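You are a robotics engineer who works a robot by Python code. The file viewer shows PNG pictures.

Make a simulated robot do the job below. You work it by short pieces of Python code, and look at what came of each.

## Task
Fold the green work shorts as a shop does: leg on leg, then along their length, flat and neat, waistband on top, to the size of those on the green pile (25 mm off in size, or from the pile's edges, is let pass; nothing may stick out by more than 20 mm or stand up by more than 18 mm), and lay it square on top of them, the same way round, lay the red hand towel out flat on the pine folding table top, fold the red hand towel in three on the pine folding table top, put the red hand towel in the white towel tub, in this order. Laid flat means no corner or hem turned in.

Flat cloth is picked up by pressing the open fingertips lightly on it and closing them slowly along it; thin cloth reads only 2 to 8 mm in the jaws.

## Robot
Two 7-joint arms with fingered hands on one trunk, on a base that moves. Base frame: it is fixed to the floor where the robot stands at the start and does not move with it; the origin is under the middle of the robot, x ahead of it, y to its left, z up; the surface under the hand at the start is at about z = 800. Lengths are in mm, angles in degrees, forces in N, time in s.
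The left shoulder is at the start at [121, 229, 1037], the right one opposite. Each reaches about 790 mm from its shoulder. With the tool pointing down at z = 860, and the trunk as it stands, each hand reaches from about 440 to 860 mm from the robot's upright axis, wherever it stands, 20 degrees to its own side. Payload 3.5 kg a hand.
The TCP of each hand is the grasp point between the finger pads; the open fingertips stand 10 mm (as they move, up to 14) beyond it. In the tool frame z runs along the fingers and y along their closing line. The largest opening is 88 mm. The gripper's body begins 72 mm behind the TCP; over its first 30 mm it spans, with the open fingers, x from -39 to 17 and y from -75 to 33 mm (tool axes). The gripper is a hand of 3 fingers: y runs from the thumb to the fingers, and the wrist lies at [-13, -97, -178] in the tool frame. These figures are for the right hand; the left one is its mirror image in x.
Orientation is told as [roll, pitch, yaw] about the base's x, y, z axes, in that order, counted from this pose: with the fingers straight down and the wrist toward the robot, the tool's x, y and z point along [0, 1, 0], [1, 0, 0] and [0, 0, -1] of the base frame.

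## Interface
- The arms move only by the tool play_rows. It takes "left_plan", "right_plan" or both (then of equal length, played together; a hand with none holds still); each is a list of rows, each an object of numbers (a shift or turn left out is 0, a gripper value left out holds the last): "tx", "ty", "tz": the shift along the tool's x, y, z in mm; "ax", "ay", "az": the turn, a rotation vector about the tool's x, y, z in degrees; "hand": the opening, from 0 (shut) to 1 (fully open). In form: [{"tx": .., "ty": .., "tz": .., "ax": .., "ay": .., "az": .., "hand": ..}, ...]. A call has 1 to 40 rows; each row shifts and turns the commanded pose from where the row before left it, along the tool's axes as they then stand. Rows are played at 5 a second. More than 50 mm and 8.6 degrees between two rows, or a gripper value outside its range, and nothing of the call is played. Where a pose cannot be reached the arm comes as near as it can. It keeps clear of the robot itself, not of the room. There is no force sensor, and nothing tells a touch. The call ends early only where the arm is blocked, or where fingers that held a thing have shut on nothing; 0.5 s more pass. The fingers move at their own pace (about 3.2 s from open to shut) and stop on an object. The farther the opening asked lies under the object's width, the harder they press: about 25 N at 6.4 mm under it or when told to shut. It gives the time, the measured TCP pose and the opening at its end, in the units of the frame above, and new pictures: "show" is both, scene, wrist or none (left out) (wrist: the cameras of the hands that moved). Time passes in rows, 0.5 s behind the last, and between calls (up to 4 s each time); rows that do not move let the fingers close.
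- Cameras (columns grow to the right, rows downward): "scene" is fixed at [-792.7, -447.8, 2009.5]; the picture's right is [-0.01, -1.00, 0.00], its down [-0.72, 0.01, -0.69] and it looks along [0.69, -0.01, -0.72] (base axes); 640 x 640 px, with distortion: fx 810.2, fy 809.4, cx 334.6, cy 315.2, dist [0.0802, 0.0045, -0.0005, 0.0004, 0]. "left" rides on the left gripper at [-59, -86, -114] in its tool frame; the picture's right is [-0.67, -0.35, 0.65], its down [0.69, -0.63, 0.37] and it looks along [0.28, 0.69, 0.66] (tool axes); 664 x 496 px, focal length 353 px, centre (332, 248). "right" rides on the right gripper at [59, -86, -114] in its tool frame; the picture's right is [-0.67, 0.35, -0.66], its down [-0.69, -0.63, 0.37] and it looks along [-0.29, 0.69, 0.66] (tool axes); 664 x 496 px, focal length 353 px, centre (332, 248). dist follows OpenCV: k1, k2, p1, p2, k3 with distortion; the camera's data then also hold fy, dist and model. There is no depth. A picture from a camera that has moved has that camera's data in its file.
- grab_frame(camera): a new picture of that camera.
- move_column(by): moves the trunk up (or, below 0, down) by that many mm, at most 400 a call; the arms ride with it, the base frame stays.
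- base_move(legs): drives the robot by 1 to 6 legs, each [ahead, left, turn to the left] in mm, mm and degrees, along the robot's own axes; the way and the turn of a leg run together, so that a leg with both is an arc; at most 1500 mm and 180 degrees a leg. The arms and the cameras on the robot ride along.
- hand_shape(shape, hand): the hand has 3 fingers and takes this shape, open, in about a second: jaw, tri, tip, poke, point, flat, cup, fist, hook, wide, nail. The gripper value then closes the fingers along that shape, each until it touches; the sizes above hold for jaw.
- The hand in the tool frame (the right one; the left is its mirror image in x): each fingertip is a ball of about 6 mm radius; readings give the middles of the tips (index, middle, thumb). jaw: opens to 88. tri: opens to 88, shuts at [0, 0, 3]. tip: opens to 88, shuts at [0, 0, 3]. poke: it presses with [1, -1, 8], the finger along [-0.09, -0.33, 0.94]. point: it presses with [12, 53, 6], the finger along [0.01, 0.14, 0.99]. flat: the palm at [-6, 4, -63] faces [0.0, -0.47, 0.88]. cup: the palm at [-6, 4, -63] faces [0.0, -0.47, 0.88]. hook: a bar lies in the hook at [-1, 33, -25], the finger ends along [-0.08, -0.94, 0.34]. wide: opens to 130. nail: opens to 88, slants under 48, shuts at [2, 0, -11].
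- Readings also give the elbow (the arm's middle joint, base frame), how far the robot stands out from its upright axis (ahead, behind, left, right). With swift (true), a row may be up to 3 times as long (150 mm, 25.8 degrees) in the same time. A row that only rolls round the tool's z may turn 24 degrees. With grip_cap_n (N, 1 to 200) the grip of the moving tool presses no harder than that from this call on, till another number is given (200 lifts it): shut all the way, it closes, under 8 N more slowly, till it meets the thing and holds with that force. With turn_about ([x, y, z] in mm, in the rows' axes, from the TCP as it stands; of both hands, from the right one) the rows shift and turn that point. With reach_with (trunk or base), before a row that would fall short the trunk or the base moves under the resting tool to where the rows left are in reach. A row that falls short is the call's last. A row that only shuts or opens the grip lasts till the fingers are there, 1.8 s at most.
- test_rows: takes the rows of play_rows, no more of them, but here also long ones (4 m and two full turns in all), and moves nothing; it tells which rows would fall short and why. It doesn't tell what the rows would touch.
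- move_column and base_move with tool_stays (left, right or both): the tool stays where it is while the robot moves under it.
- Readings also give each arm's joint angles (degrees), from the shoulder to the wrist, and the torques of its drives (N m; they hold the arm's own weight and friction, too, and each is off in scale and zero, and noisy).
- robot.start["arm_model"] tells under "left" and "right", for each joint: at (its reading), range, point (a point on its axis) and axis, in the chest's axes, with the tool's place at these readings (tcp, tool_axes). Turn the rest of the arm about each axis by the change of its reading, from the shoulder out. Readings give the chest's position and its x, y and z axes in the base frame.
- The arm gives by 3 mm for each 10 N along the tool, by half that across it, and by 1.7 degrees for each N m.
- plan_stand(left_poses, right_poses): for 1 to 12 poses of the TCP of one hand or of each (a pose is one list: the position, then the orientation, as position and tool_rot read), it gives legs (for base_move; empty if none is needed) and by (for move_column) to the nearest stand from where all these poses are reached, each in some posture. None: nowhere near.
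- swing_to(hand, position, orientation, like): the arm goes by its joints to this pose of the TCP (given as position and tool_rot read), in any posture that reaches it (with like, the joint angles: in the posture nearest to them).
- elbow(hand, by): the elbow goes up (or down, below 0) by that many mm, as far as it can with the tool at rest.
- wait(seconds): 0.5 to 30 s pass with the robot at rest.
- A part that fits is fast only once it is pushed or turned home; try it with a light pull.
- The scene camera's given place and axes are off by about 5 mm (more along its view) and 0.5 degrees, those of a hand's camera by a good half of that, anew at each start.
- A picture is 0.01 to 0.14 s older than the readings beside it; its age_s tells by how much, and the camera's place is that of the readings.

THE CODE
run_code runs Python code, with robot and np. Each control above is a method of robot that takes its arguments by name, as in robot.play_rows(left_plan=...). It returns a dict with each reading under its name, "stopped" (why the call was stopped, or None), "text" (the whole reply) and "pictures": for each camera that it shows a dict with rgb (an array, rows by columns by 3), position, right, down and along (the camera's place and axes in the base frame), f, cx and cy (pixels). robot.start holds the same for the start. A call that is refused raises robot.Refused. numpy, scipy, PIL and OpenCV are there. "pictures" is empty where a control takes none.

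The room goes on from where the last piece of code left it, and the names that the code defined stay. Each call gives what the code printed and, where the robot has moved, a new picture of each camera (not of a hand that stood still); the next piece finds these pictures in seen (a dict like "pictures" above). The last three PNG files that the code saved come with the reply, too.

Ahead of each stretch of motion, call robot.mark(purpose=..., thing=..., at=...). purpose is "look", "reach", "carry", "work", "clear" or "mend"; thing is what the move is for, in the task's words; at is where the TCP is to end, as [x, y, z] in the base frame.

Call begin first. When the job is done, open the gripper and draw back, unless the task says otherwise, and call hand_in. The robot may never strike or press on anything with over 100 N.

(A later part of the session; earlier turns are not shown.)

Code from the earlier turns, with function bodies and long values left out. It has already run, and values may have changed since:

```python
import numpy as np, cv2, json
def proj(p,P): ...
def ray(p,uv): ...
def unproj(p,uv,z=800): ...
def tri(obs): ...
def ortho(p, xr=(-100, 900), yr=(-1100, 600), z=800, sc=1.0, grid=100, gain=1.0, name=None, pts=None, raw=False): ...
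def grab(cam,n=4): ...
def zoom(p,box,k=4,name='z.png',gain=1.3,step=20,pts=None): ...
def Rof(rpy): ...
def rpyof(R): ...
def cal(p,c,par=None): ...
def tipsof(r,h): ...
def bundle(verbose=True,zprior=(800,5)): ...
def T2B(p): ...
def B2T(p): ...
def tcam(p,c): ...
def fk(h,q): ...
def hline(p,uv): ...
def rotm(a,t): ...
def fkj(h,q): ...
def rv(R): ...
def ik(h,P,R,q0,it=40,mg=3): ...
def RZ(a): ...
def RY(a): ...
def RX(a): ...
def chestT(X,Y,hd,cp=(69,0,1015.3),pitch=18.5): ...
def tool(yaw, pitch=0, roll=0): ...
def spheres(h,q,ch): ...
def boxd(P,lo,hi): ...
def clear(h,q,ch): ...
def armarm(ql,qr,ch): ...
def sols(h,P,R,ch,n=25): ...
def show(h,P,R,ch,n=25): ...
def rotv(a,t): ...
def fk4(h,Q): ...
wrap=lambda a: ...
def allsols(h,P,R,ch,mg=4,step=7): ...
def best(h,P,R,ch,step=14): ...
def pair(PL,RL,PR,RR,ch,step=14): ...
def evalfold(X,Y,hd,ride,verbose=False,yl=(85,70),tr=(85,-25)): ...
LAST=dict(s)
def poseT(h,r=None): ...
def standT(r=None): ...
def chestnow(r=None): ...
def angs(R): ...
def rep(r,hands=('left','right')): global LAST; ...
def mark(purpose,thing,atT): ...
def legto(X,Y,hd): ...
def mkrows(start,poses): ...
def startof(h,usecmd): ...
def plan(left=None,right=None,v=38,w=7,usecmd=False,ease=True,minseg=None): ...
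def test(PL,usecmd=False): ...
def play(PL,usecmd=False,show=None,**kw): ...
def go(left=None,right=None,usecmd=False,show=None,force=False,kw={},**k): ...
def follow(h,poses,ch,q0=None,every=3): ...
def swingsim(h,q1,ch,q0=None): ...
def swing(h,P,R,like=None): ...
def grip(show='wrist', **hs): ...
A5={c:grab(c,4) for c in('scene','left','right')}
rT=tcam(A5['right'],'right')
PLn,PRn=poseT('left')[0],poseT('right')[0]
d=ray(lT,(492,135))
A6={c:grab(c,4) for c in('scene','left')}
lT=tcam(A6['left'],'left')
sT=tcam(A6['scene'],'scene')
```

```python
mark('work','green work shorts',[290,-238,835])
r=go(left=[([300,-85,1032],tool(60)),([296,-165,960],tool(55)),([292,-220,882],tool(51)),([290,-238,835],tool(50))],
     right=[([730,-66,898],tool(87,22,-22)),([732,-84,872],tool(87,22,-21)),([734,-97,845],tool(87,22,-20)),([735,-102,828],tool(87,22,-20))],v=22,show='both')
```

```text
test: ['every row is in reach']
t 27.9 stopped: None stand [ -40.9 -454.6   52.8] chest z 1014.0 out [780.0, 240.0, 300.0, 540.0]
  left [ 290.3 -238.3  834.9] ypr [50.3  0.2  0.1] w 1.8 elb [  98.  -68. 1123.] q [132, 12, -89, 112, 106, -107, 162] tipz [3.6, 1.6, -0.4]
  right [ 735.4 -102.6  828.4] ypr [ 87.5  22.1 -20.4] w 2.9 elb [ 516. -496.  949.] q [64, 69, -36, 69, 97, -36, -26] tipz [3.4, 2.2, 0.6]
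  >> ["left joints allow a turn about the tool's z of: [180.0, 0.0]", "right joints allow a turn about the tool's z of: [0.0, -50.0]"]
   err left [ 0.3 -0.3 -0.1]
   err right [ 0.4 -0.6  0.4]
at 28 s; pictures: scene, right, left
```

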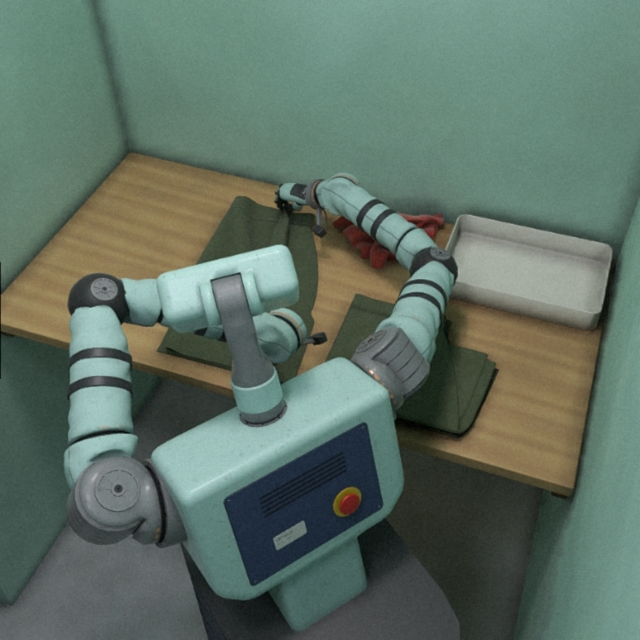

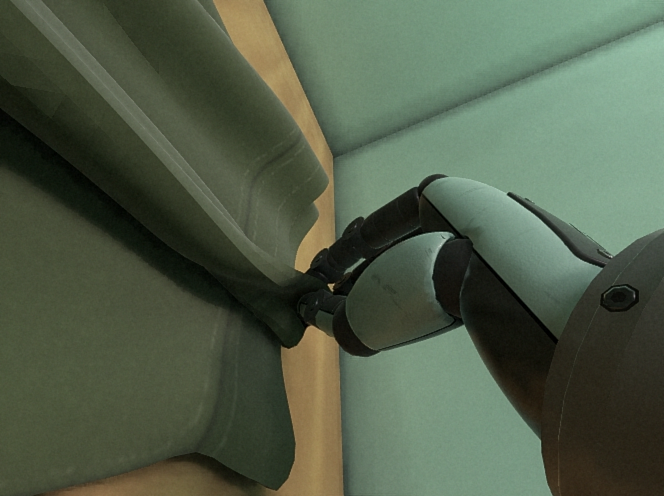

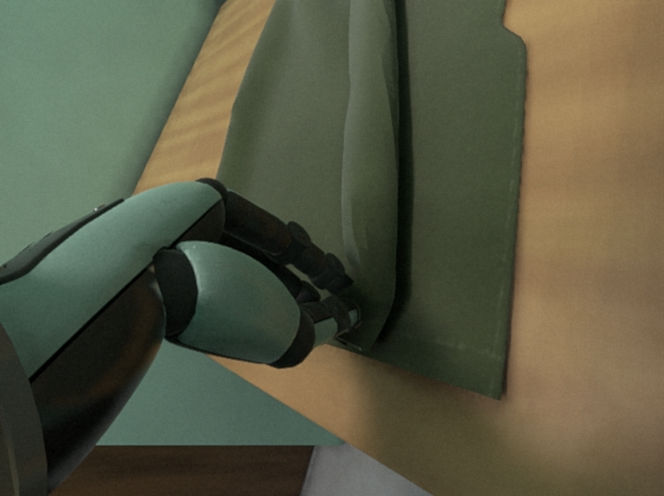

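```python
A7={c:grab(c,4) for c in('scene','left','right')}
ortho(tcam(A7['scene'],'scene'),xr=(220,860),yr=(-400,200),z=806,sc=2,grid=50,gain=1.7,name='o1.png')
ortho(tcam(A7['left'],'left'),xr=(220,860),yr=(-400,200),z=806,sc=2,grid=50,gain=1.7,name='o2.png')
ortho(tcam(A7['right'],'right'),xr=(450,860),yr=(-300,200),z=806,sc=2.4,grid=50,gain=1.7,name='o3.png')
```

```text
at 28 s; pictures: o1.png, o2.png, o3.png
```

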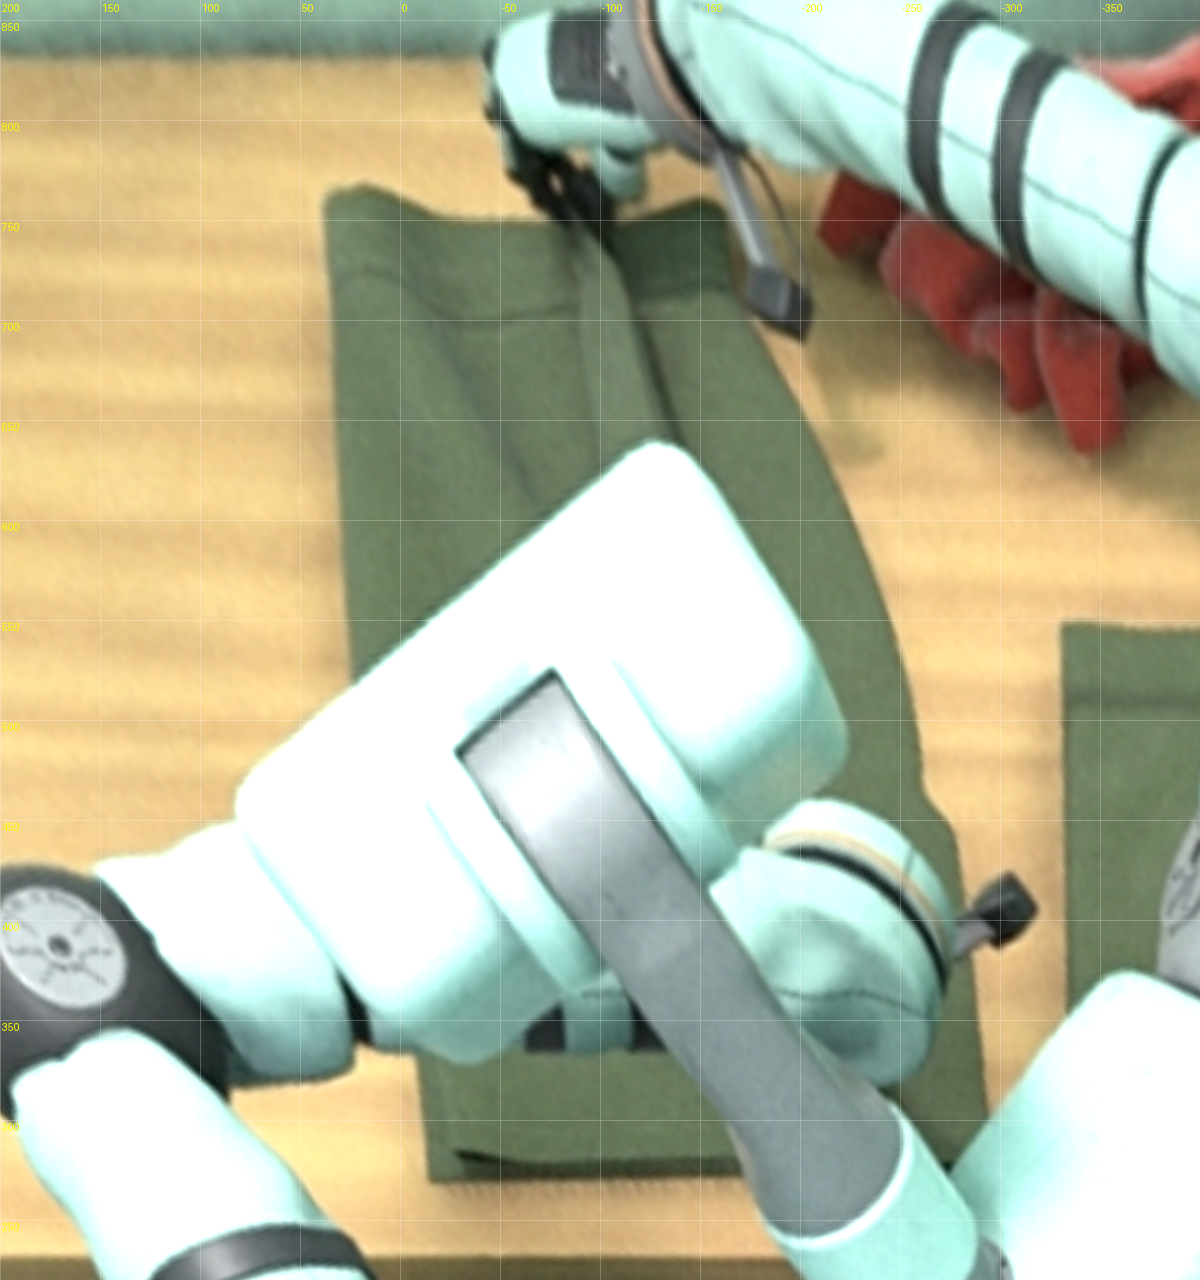

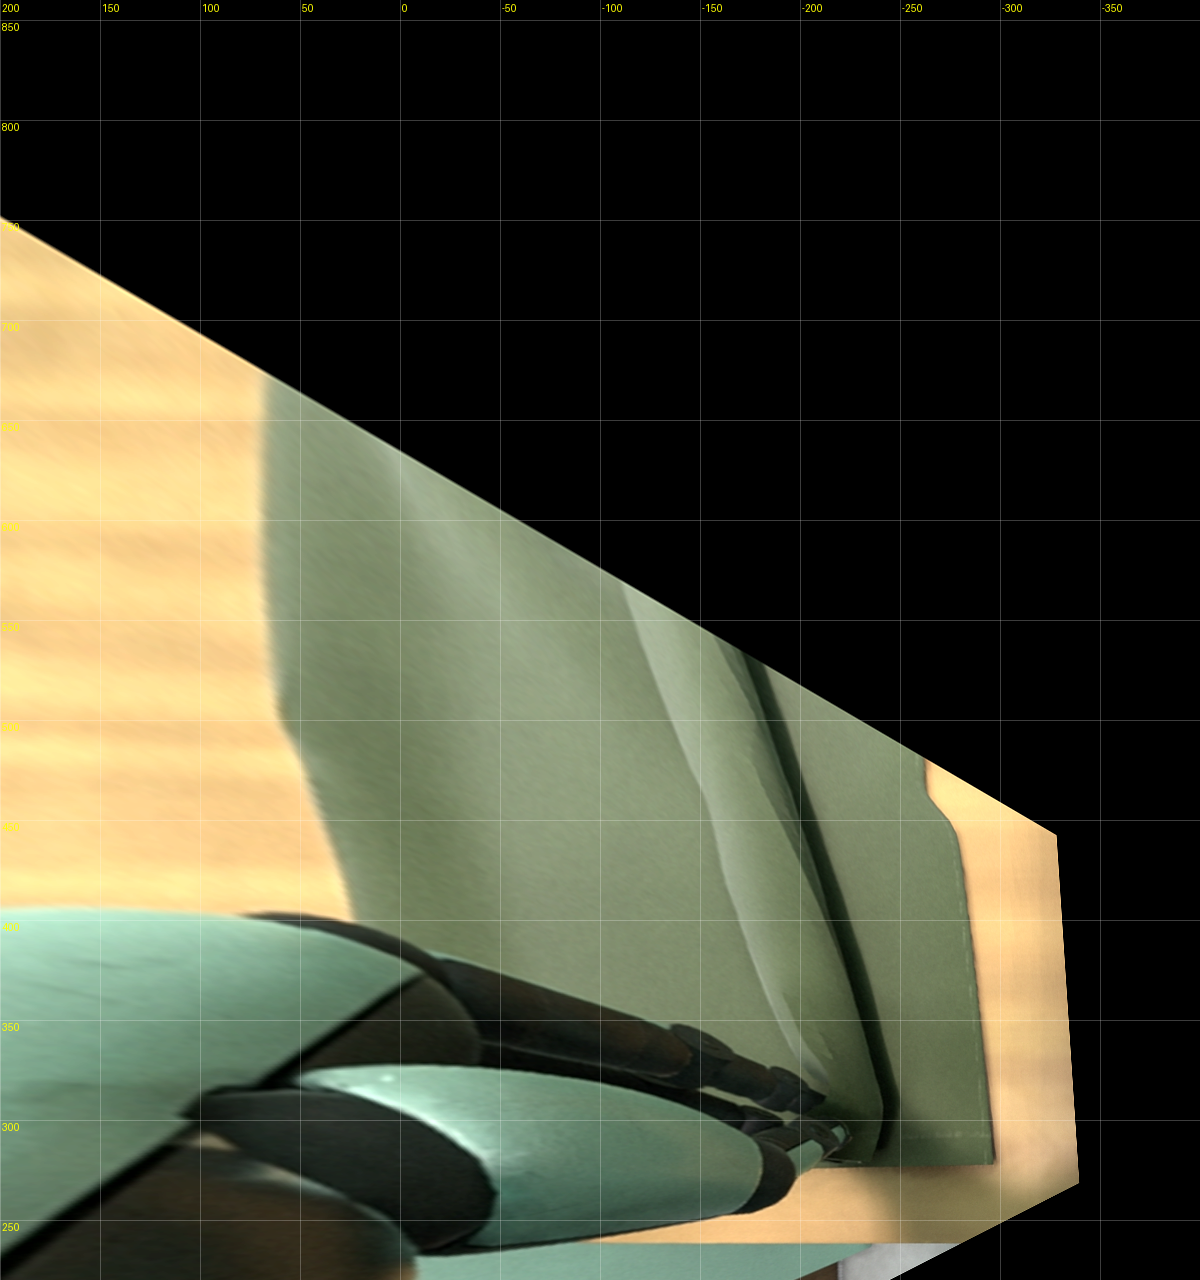

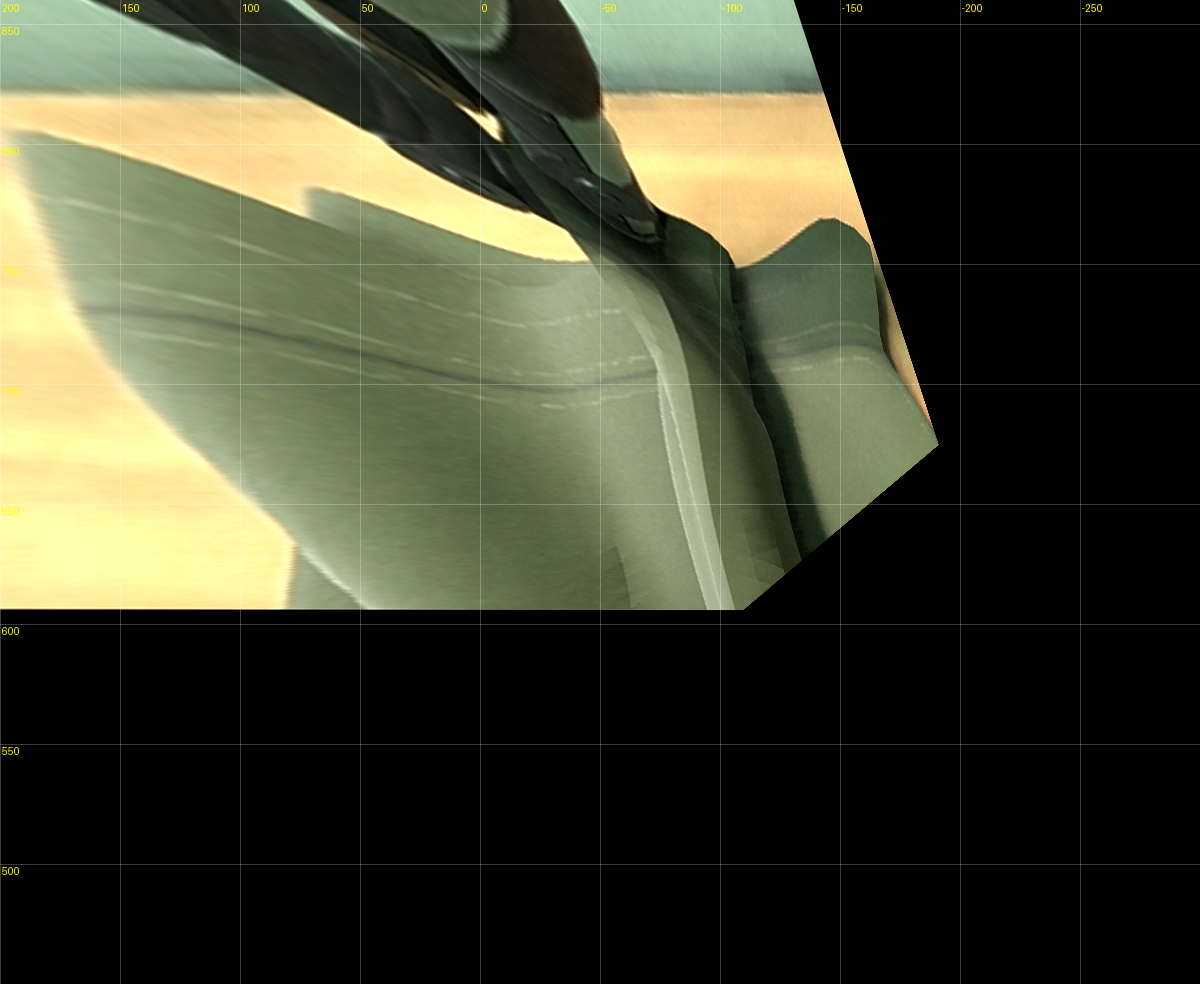

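```python
mark('clear','green work shorts',[282,-250,824])
def seqplan(**hs):
    return {h:[(np.array(P,float),R,g) for P,R,g in v] for h,v in hs.items()}
def lin(P0,P1,a0,a1,gs):
    n=len(gs);return [(np.array(P0)+(np.array(P1)-np.array(P0))*(i+1)/n,tool(*(np.array(a0)+(np.array(a1)-np.array(a0))*(i+1)/n)),g) for i,g in enumerate(gs)]
PL=seqplan(left=lin([290,-238,835],[286,-238,824],(50,0,0),(50,0,0),[0,0])+lin([286,-238,824],[279,-252,823],(50,0,0),(50,0,0),[.07,.13,.19,.25,.31,.37,.43]),
           right=lin([735,-102,828],[736,-106,824],(87,22,-20),(87,20,-20),[0,0])+lin([736,-106,824],[736,-126,824],(87,20,-20),(87,5,-20),[.07,.13,.19,.25,.31,.37,.43]))
if test(PL): r=play(PL,show='both')
```

```text
test: ['every row is in reach']
t 30.2 stopped: None stand [ -40.9 -454.6   52.8] chest z 1014.0 out [780.0, 240.0, 310.0, 540.0]
  left [ 278.7 -252.4  823.7] ypr [49.9 -0.1 -0.2] w 36.0 elb [ 104.  -77. 1122.] q [132, 10, -90, 114, 105, -106, 165] tipz [2.6, 3.9, 2.7]
  right [ 735.3 -126.3  824.4] ypr [ 87.1   5.1 -20. ] w 35.6 elb [ 519. -478.  975.] q [72, 70, -43, 66, 97, -56, -16] tipz [2.4, 2.8, 2.9]
  >> ["left joints allow a turn about the tool's z of: [190.0, 0.0]", "right joints allow a turn about the tool's z of: [140.0, -40.0]"]
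   err left [-0.3 -0.4  0.7]
   err right [-0.7 -0.3  0.4]
at 30 s; pictures: scene, right, left
```

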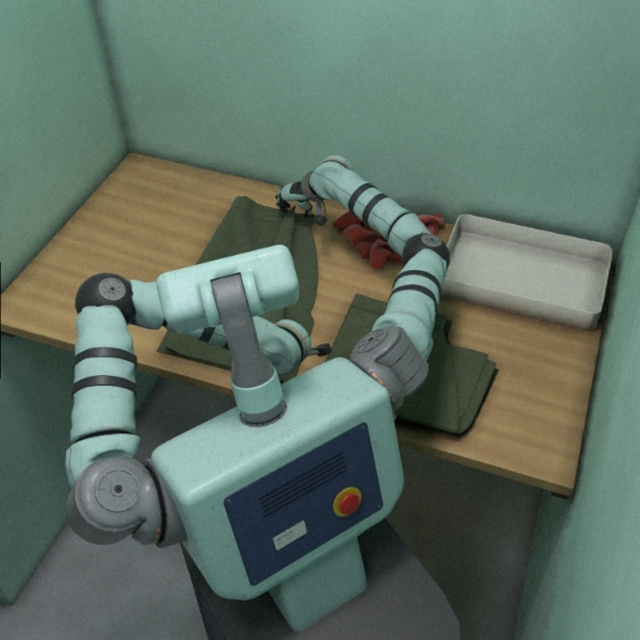

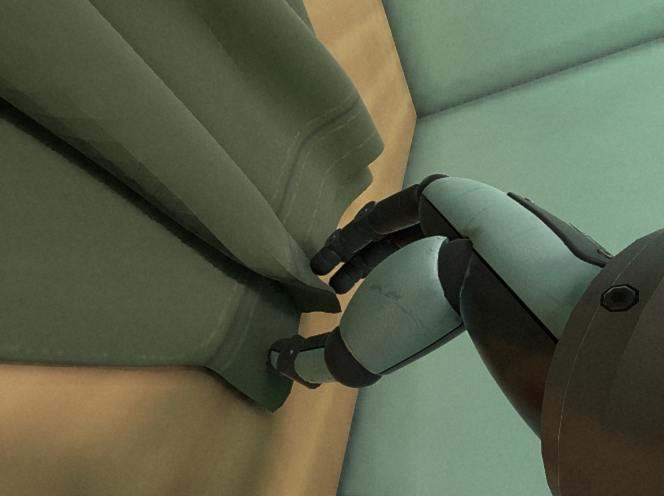

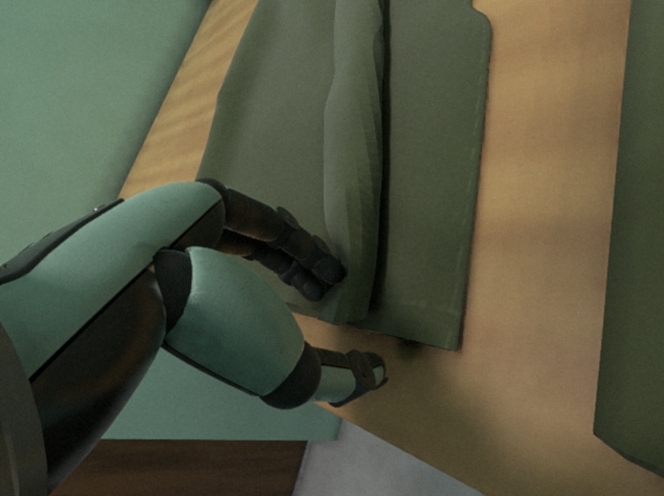

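```python
A8={c:grab(c,5) for c in('scene','left','right')}
zoom(A8['left'],(240,100,500,400),4,'z1.png',2.0,step=0)
zoom(A8['right'],(140,120,420,430),4,'z2.png',2.0,step=0)
zoom(A8['scene'],(200,170,350,260),8,'z3.png',2.0,step=0)
for h in('left','right'): print(h,B2T(tipsof(LAST,h)).round(1))
```

```text
left [[ 298.3 -237.3  821.1]
 [ 288.6 -227.7  819.7]
 [ 262.5 -271.6  821. ]]
right [[ 733.7 -101.   823. ]
 [ 745.6 -102.   826.9]
 [ 735.2 -150.8  819.5]]
at 30 s; pictures: z1.png, z2.png, z3.png
```

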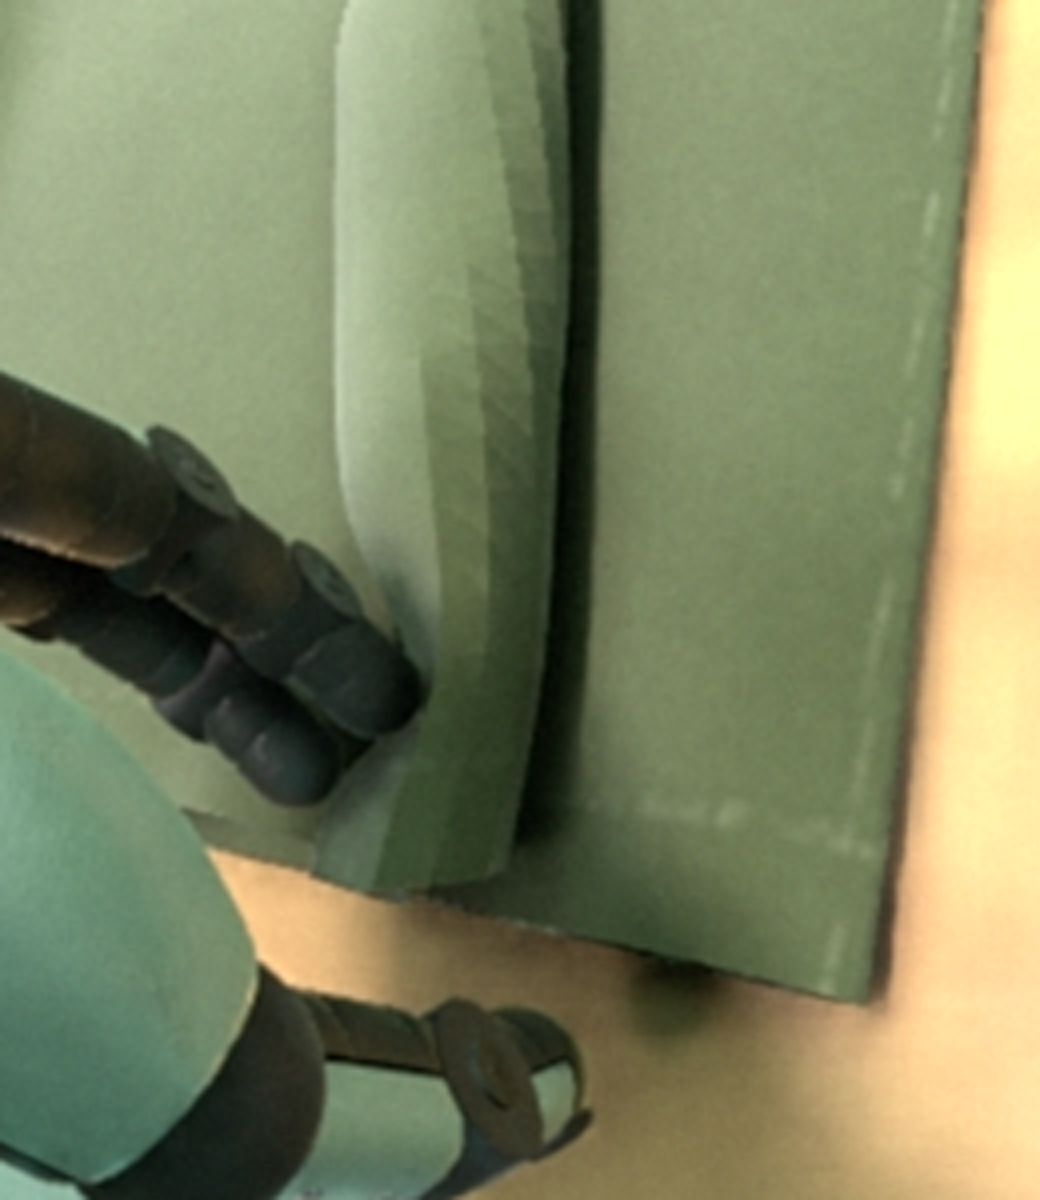

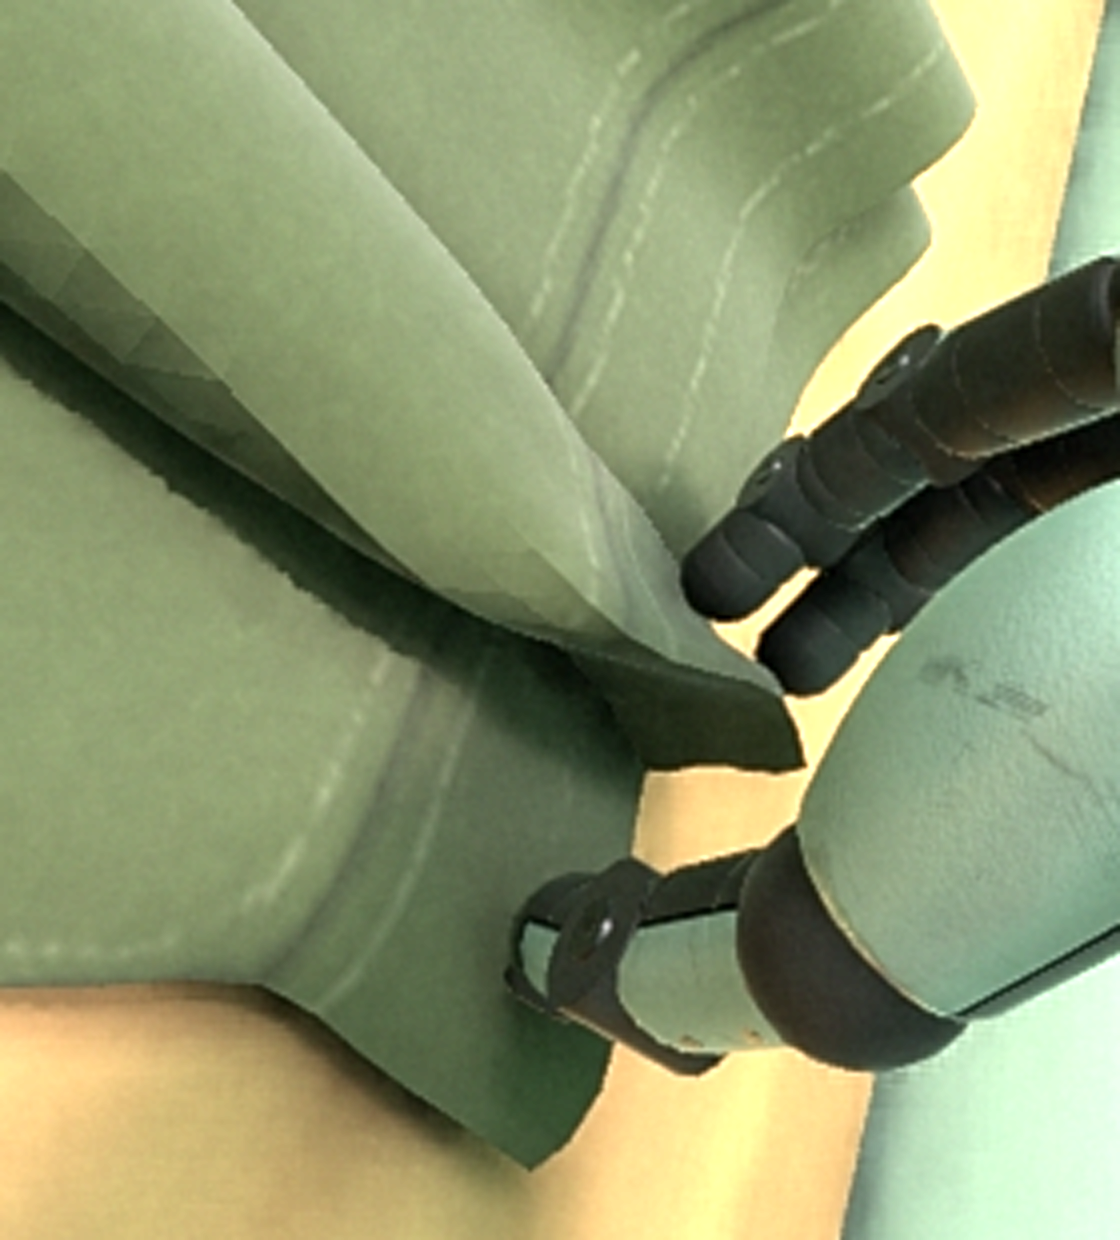

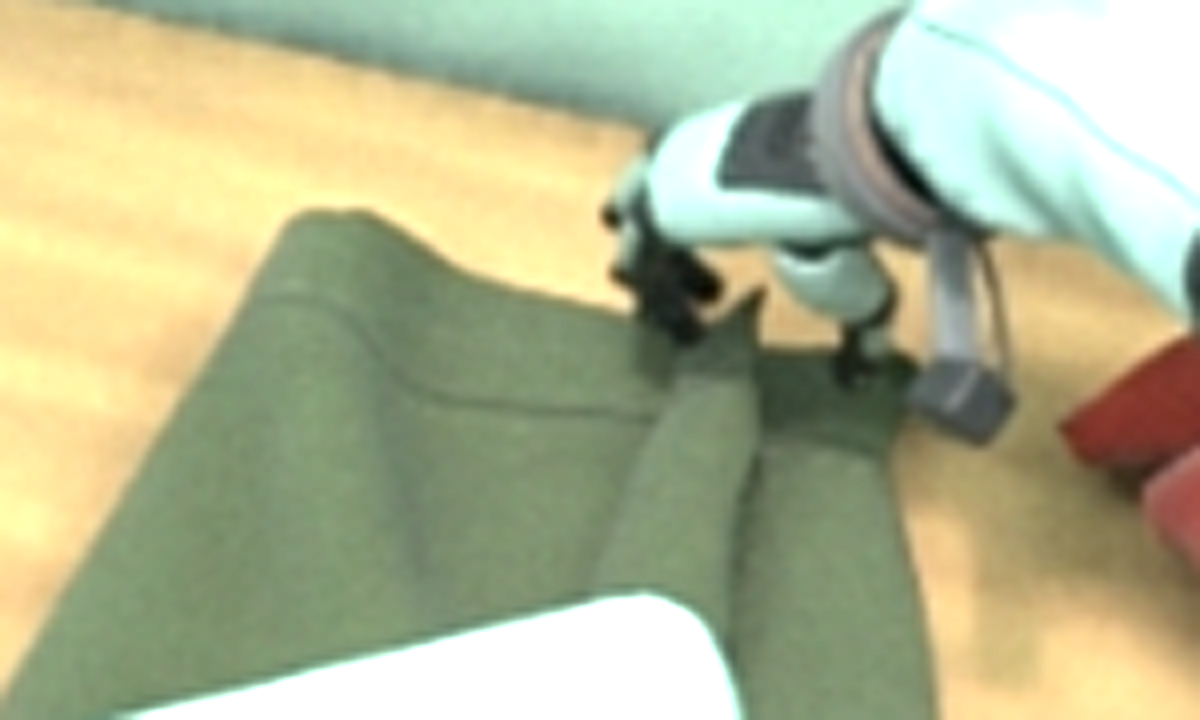

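```python
for a in[(50,0,0),(35,0,0),(40,-10,0),(40,0,-15),(35,-10,-15),(25,-10,-20)]:
    PL=plan(left=[([285,-315,824],tool(*a))],right=[([736,-190,824],tool(87,0,-18))],v=10)
    print(a,end=' ');test(PL)
```

```text
(50, 0, 0) test: left hand would fall short: row 5, 6, 7, 8 (row 5: the arm would meet the robot's body; short by 10.0 mm and 0.0 degrees; the last pose is in reach with the trunk moved by 50.0 mm; with reach_with the robot looks for a place from which the rows are in reach)
left fingertips at the last pose, as now bent (base frame): [[183.0, -386.0, 820.0], [177.0, -373.0, 820.0], [138.0, -406.0, 820.0]]
right fingertips at the last pose, as now bent (base frame): [[633.0, -406.0, 819.0], [645.0, -411.0, 824.0], [618.0, -454.0, 821.0]]
(35, 0, 0) test: ['every row is in reach']
(40, -10, 0) test: ['every row is in reach']
(40, 0, -15) test: ['every row is in reach']
(35, -10, -15) test: ['every row is in reach']
(25, -10, -20) test: ['every row is in reach']
at 30 s; pictures: scene
```

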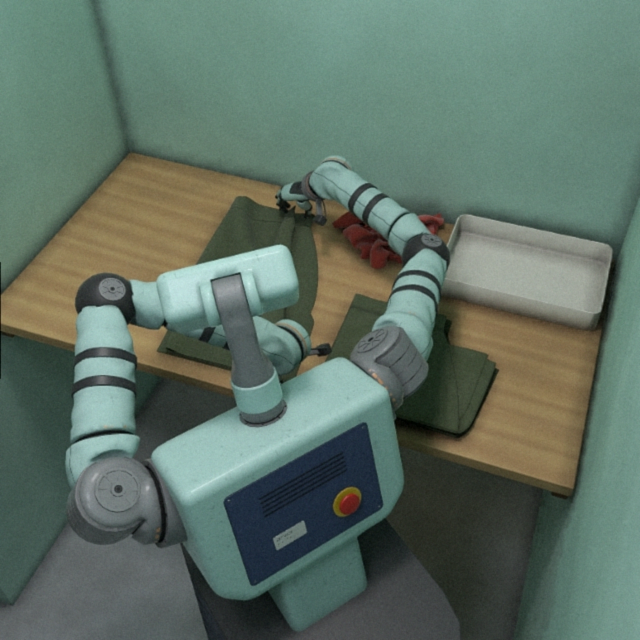

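```python
mark('work','green work shorts',[279,-298,823])
r=go(left=[([279,-298,823],tool(36,-2))],right=[([734,-183,825],tool(87,-8,-18))],v=8,show='both')
```

```text
test: ['every row is in reach']
t 32.3 stopped: None stand [ -40.9 -454.6   52.8] chest z 1015.9 out [740.0, 240.0, 310.0, 540.0]
  left [ 278.6 -297.5  822.5] ypr [36.  -1.8  0.1] w 36.7 elb [ 115.  -78. 1085.] q [125, 6, -84, 114, 100, -110, 156] tipz [2.7, 3.9, 2.6]
  right [ 734.5 -183.4  824.5] ypr [ 87.1  -8.4 -17.7] w 36.0 elb [ 522. -490.  996.] q [75, 74, -46, 66, 103, -72, -13] tipz [2.4, 2.8, 2.9]
  >> ["left joints allow a turn about the tool's z of: [180.0, 0.0]", "right joints allow a turn about the tool's z of: [150.0, -30.0]"]
   err left [-0.4  0.5 -0.5]
   err right [ 0.5 -0.4 -0.5]
at 32 s; pictures: scene, right, left
```

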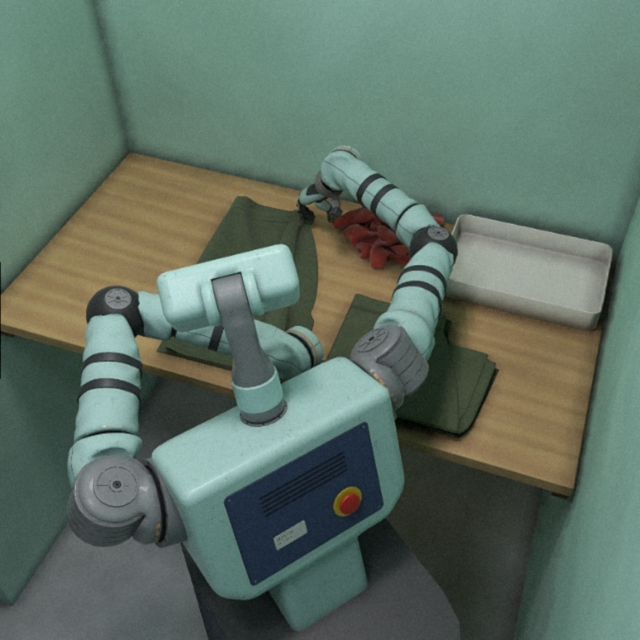

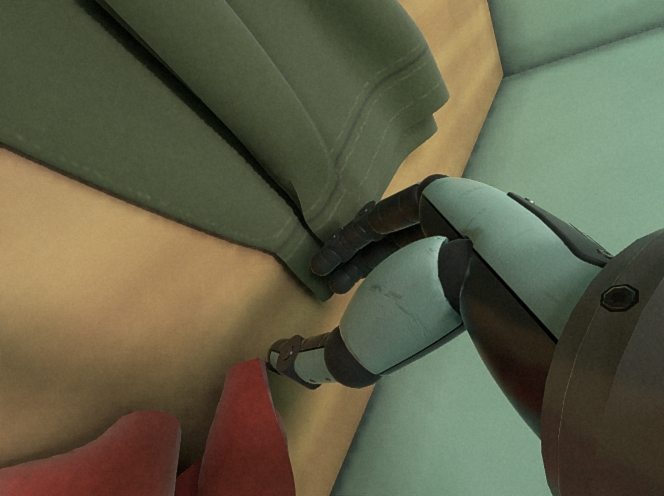

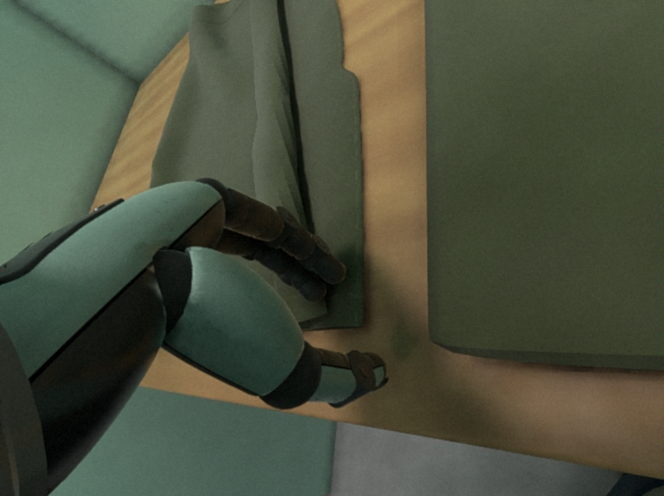

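```python
A9={c:grab(c,5) for c in('scene','left','right')}
zoom(A9['left'],(140,0,420,360),4,'z1.png',2.0,step=0)
zoom(A9['right'],(60,0,460,320),3,'z2.png',2.0,step=0)
ortho(tcam(A9['scene'],'scene'),xr=(220,860),yr=(-400,200),z=806,sc=2,grid=50,gain=1.7,name='o1.png')
```

```text
at 32 s; pictures: z1.png, z2.png, o1.png
```

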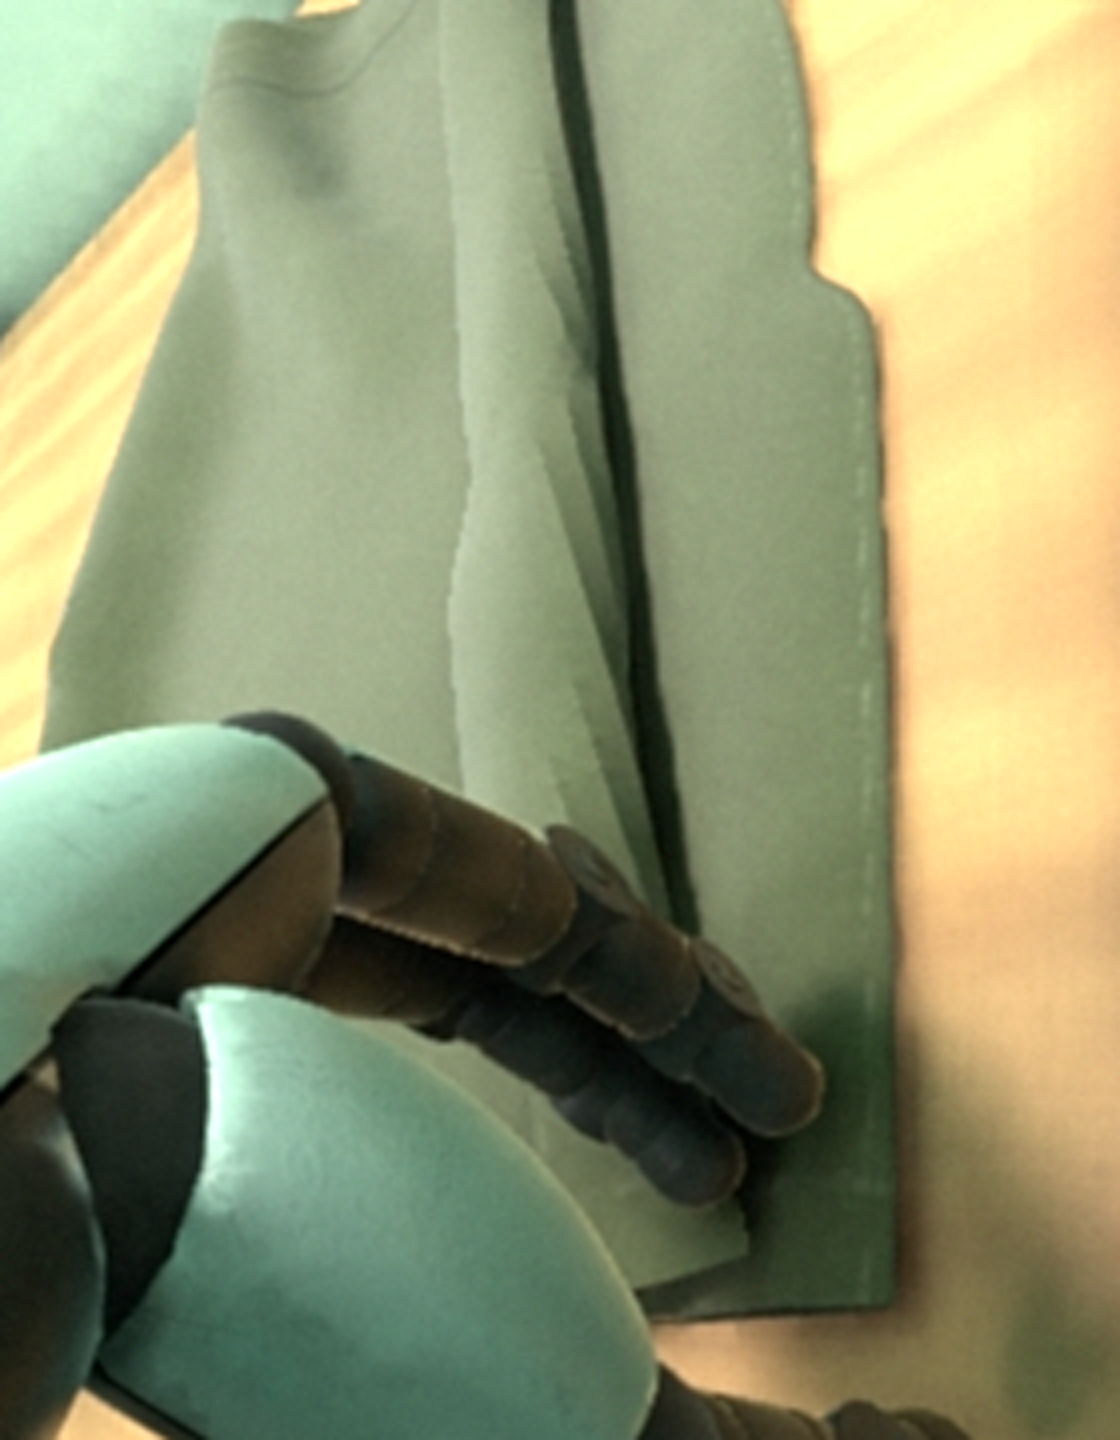

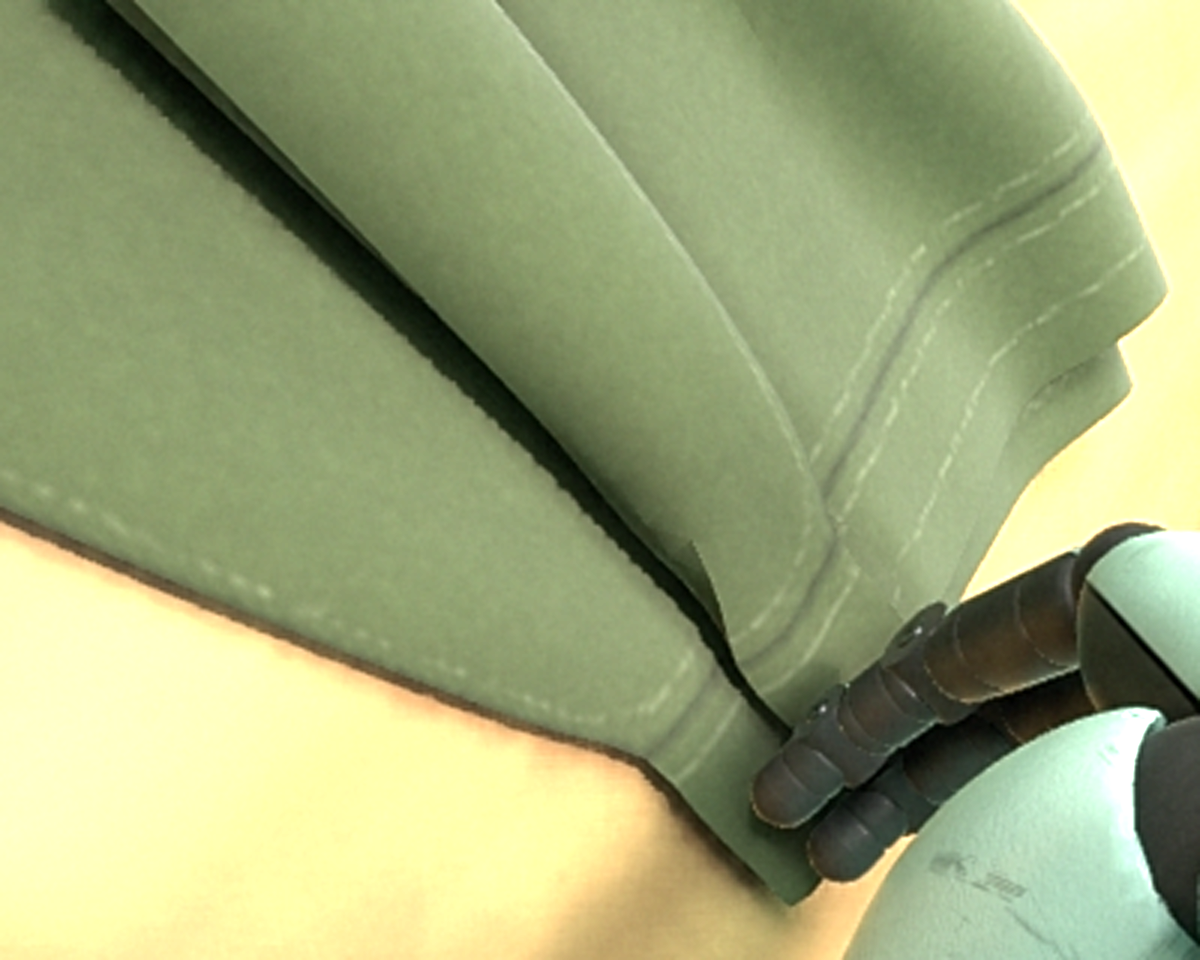

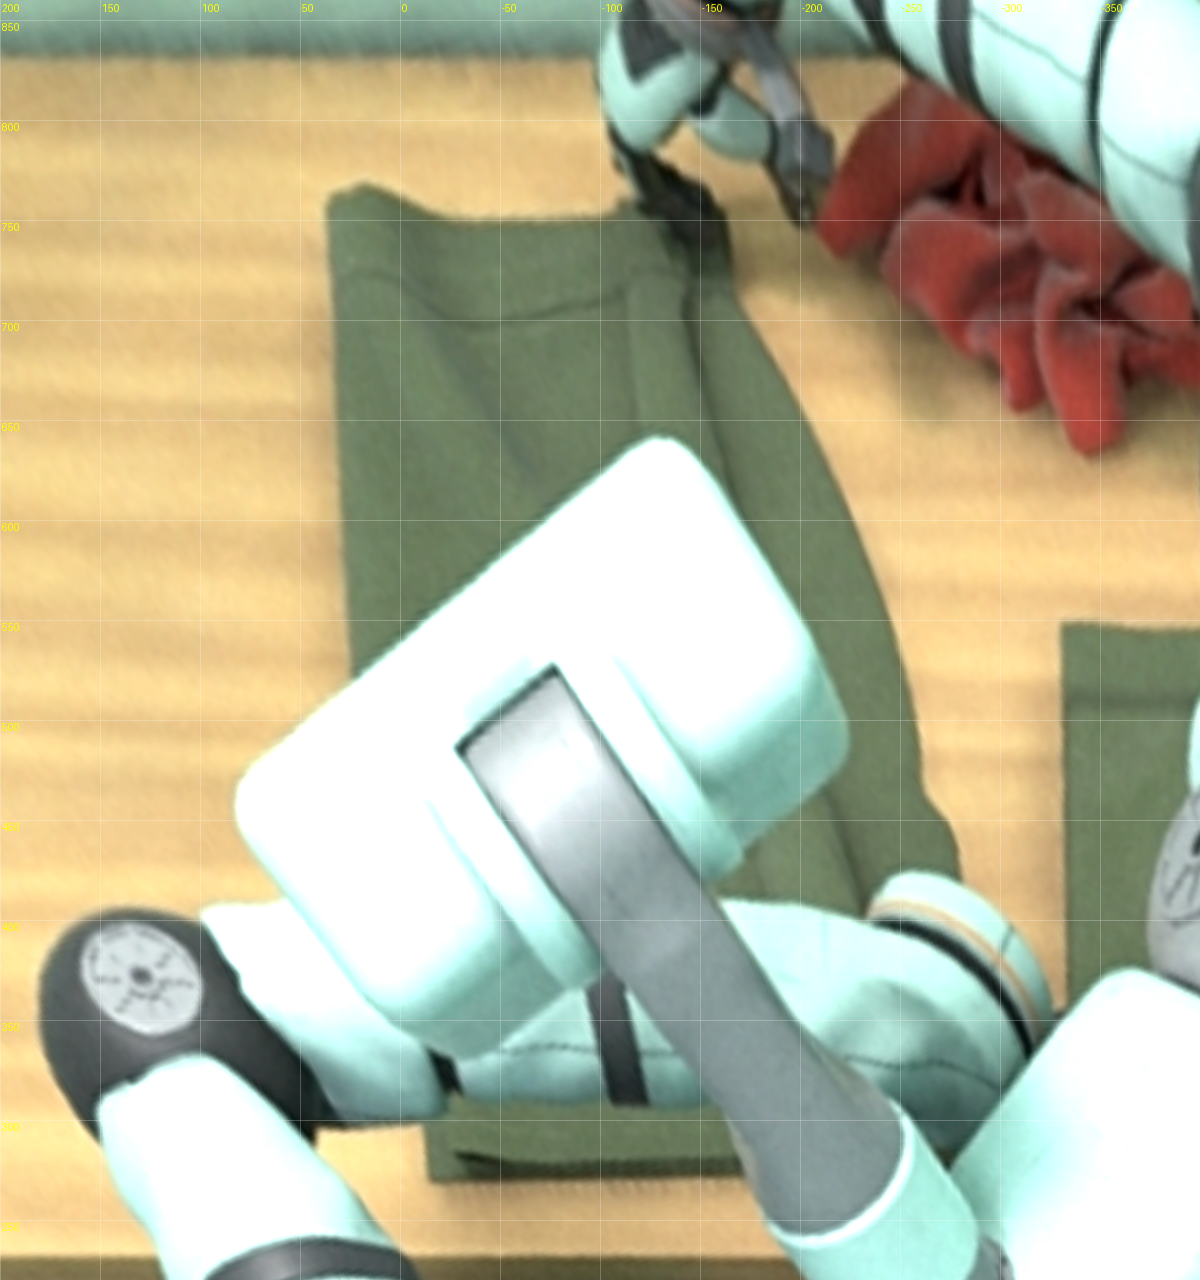

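```python
ortho(tcam(A9['left'],'left'),xr=(240,800),yr=(-350,100),z=811,sc=2.2,grid=50,gain=1.8,name='o2.png')
ortho(tcam(A9['right'],'right'),xr=(520,820),yr=(-280,120),z=811,sc=2.6,grid=50,gain=1.8,name='o3.png')
PL=plan(right=[([690,-150,875],tool(70,0,-10),1),([540,-95,845],tool(20)),([535,-95,817],tool(20)),([545,-265,817],tool(20))])
test(PL);follow('right',PL['right'],chestnow());
```

```text
test: ['every row is in reach']
0 [ 728. -178.  836.] [ 76.  74. -46.  67. 103. -72.  -9.] 0 [ 523. -487.  998.] [102.  81. 201.]
3 [ 687. -148.  875.] [ 79.  77. -48.  79.  97. -72.  23.] 0 [ 523. -495. 1016.] [139. 120. 202.]
6 [ 623. -120.  871.] [ 84.  75. -55.  92.  85. -83.  66.] 0 [ 523. -477. 1021.] [204. 115. 196.]
9 [560. -98. 857.] [  89.   68.  -61.   99.   86. -102.  106.] 0 [ 519. -438. 1019.] [270. 101. 183.]
12 [535. -99. 817.] [  88.   64.  -65.  102.   85. -107.  125.] 0 [ 516. -423. 1004.] [282.  61. 179.]
15 [ 540. -201.  817.] [  80.   84.  -63.  121.   84. -101.  126.] 0 [ 522. -523. 1031.] [256.  61. 210.]
17 [ 545. -265.  817.] [ 74.  97. -62. 130.  81. -91. 122.] 0 [ 505. -586. 1061.] [193.  61. 218.]
at 32 s; pictures: scene, o2.png, o3.png
```

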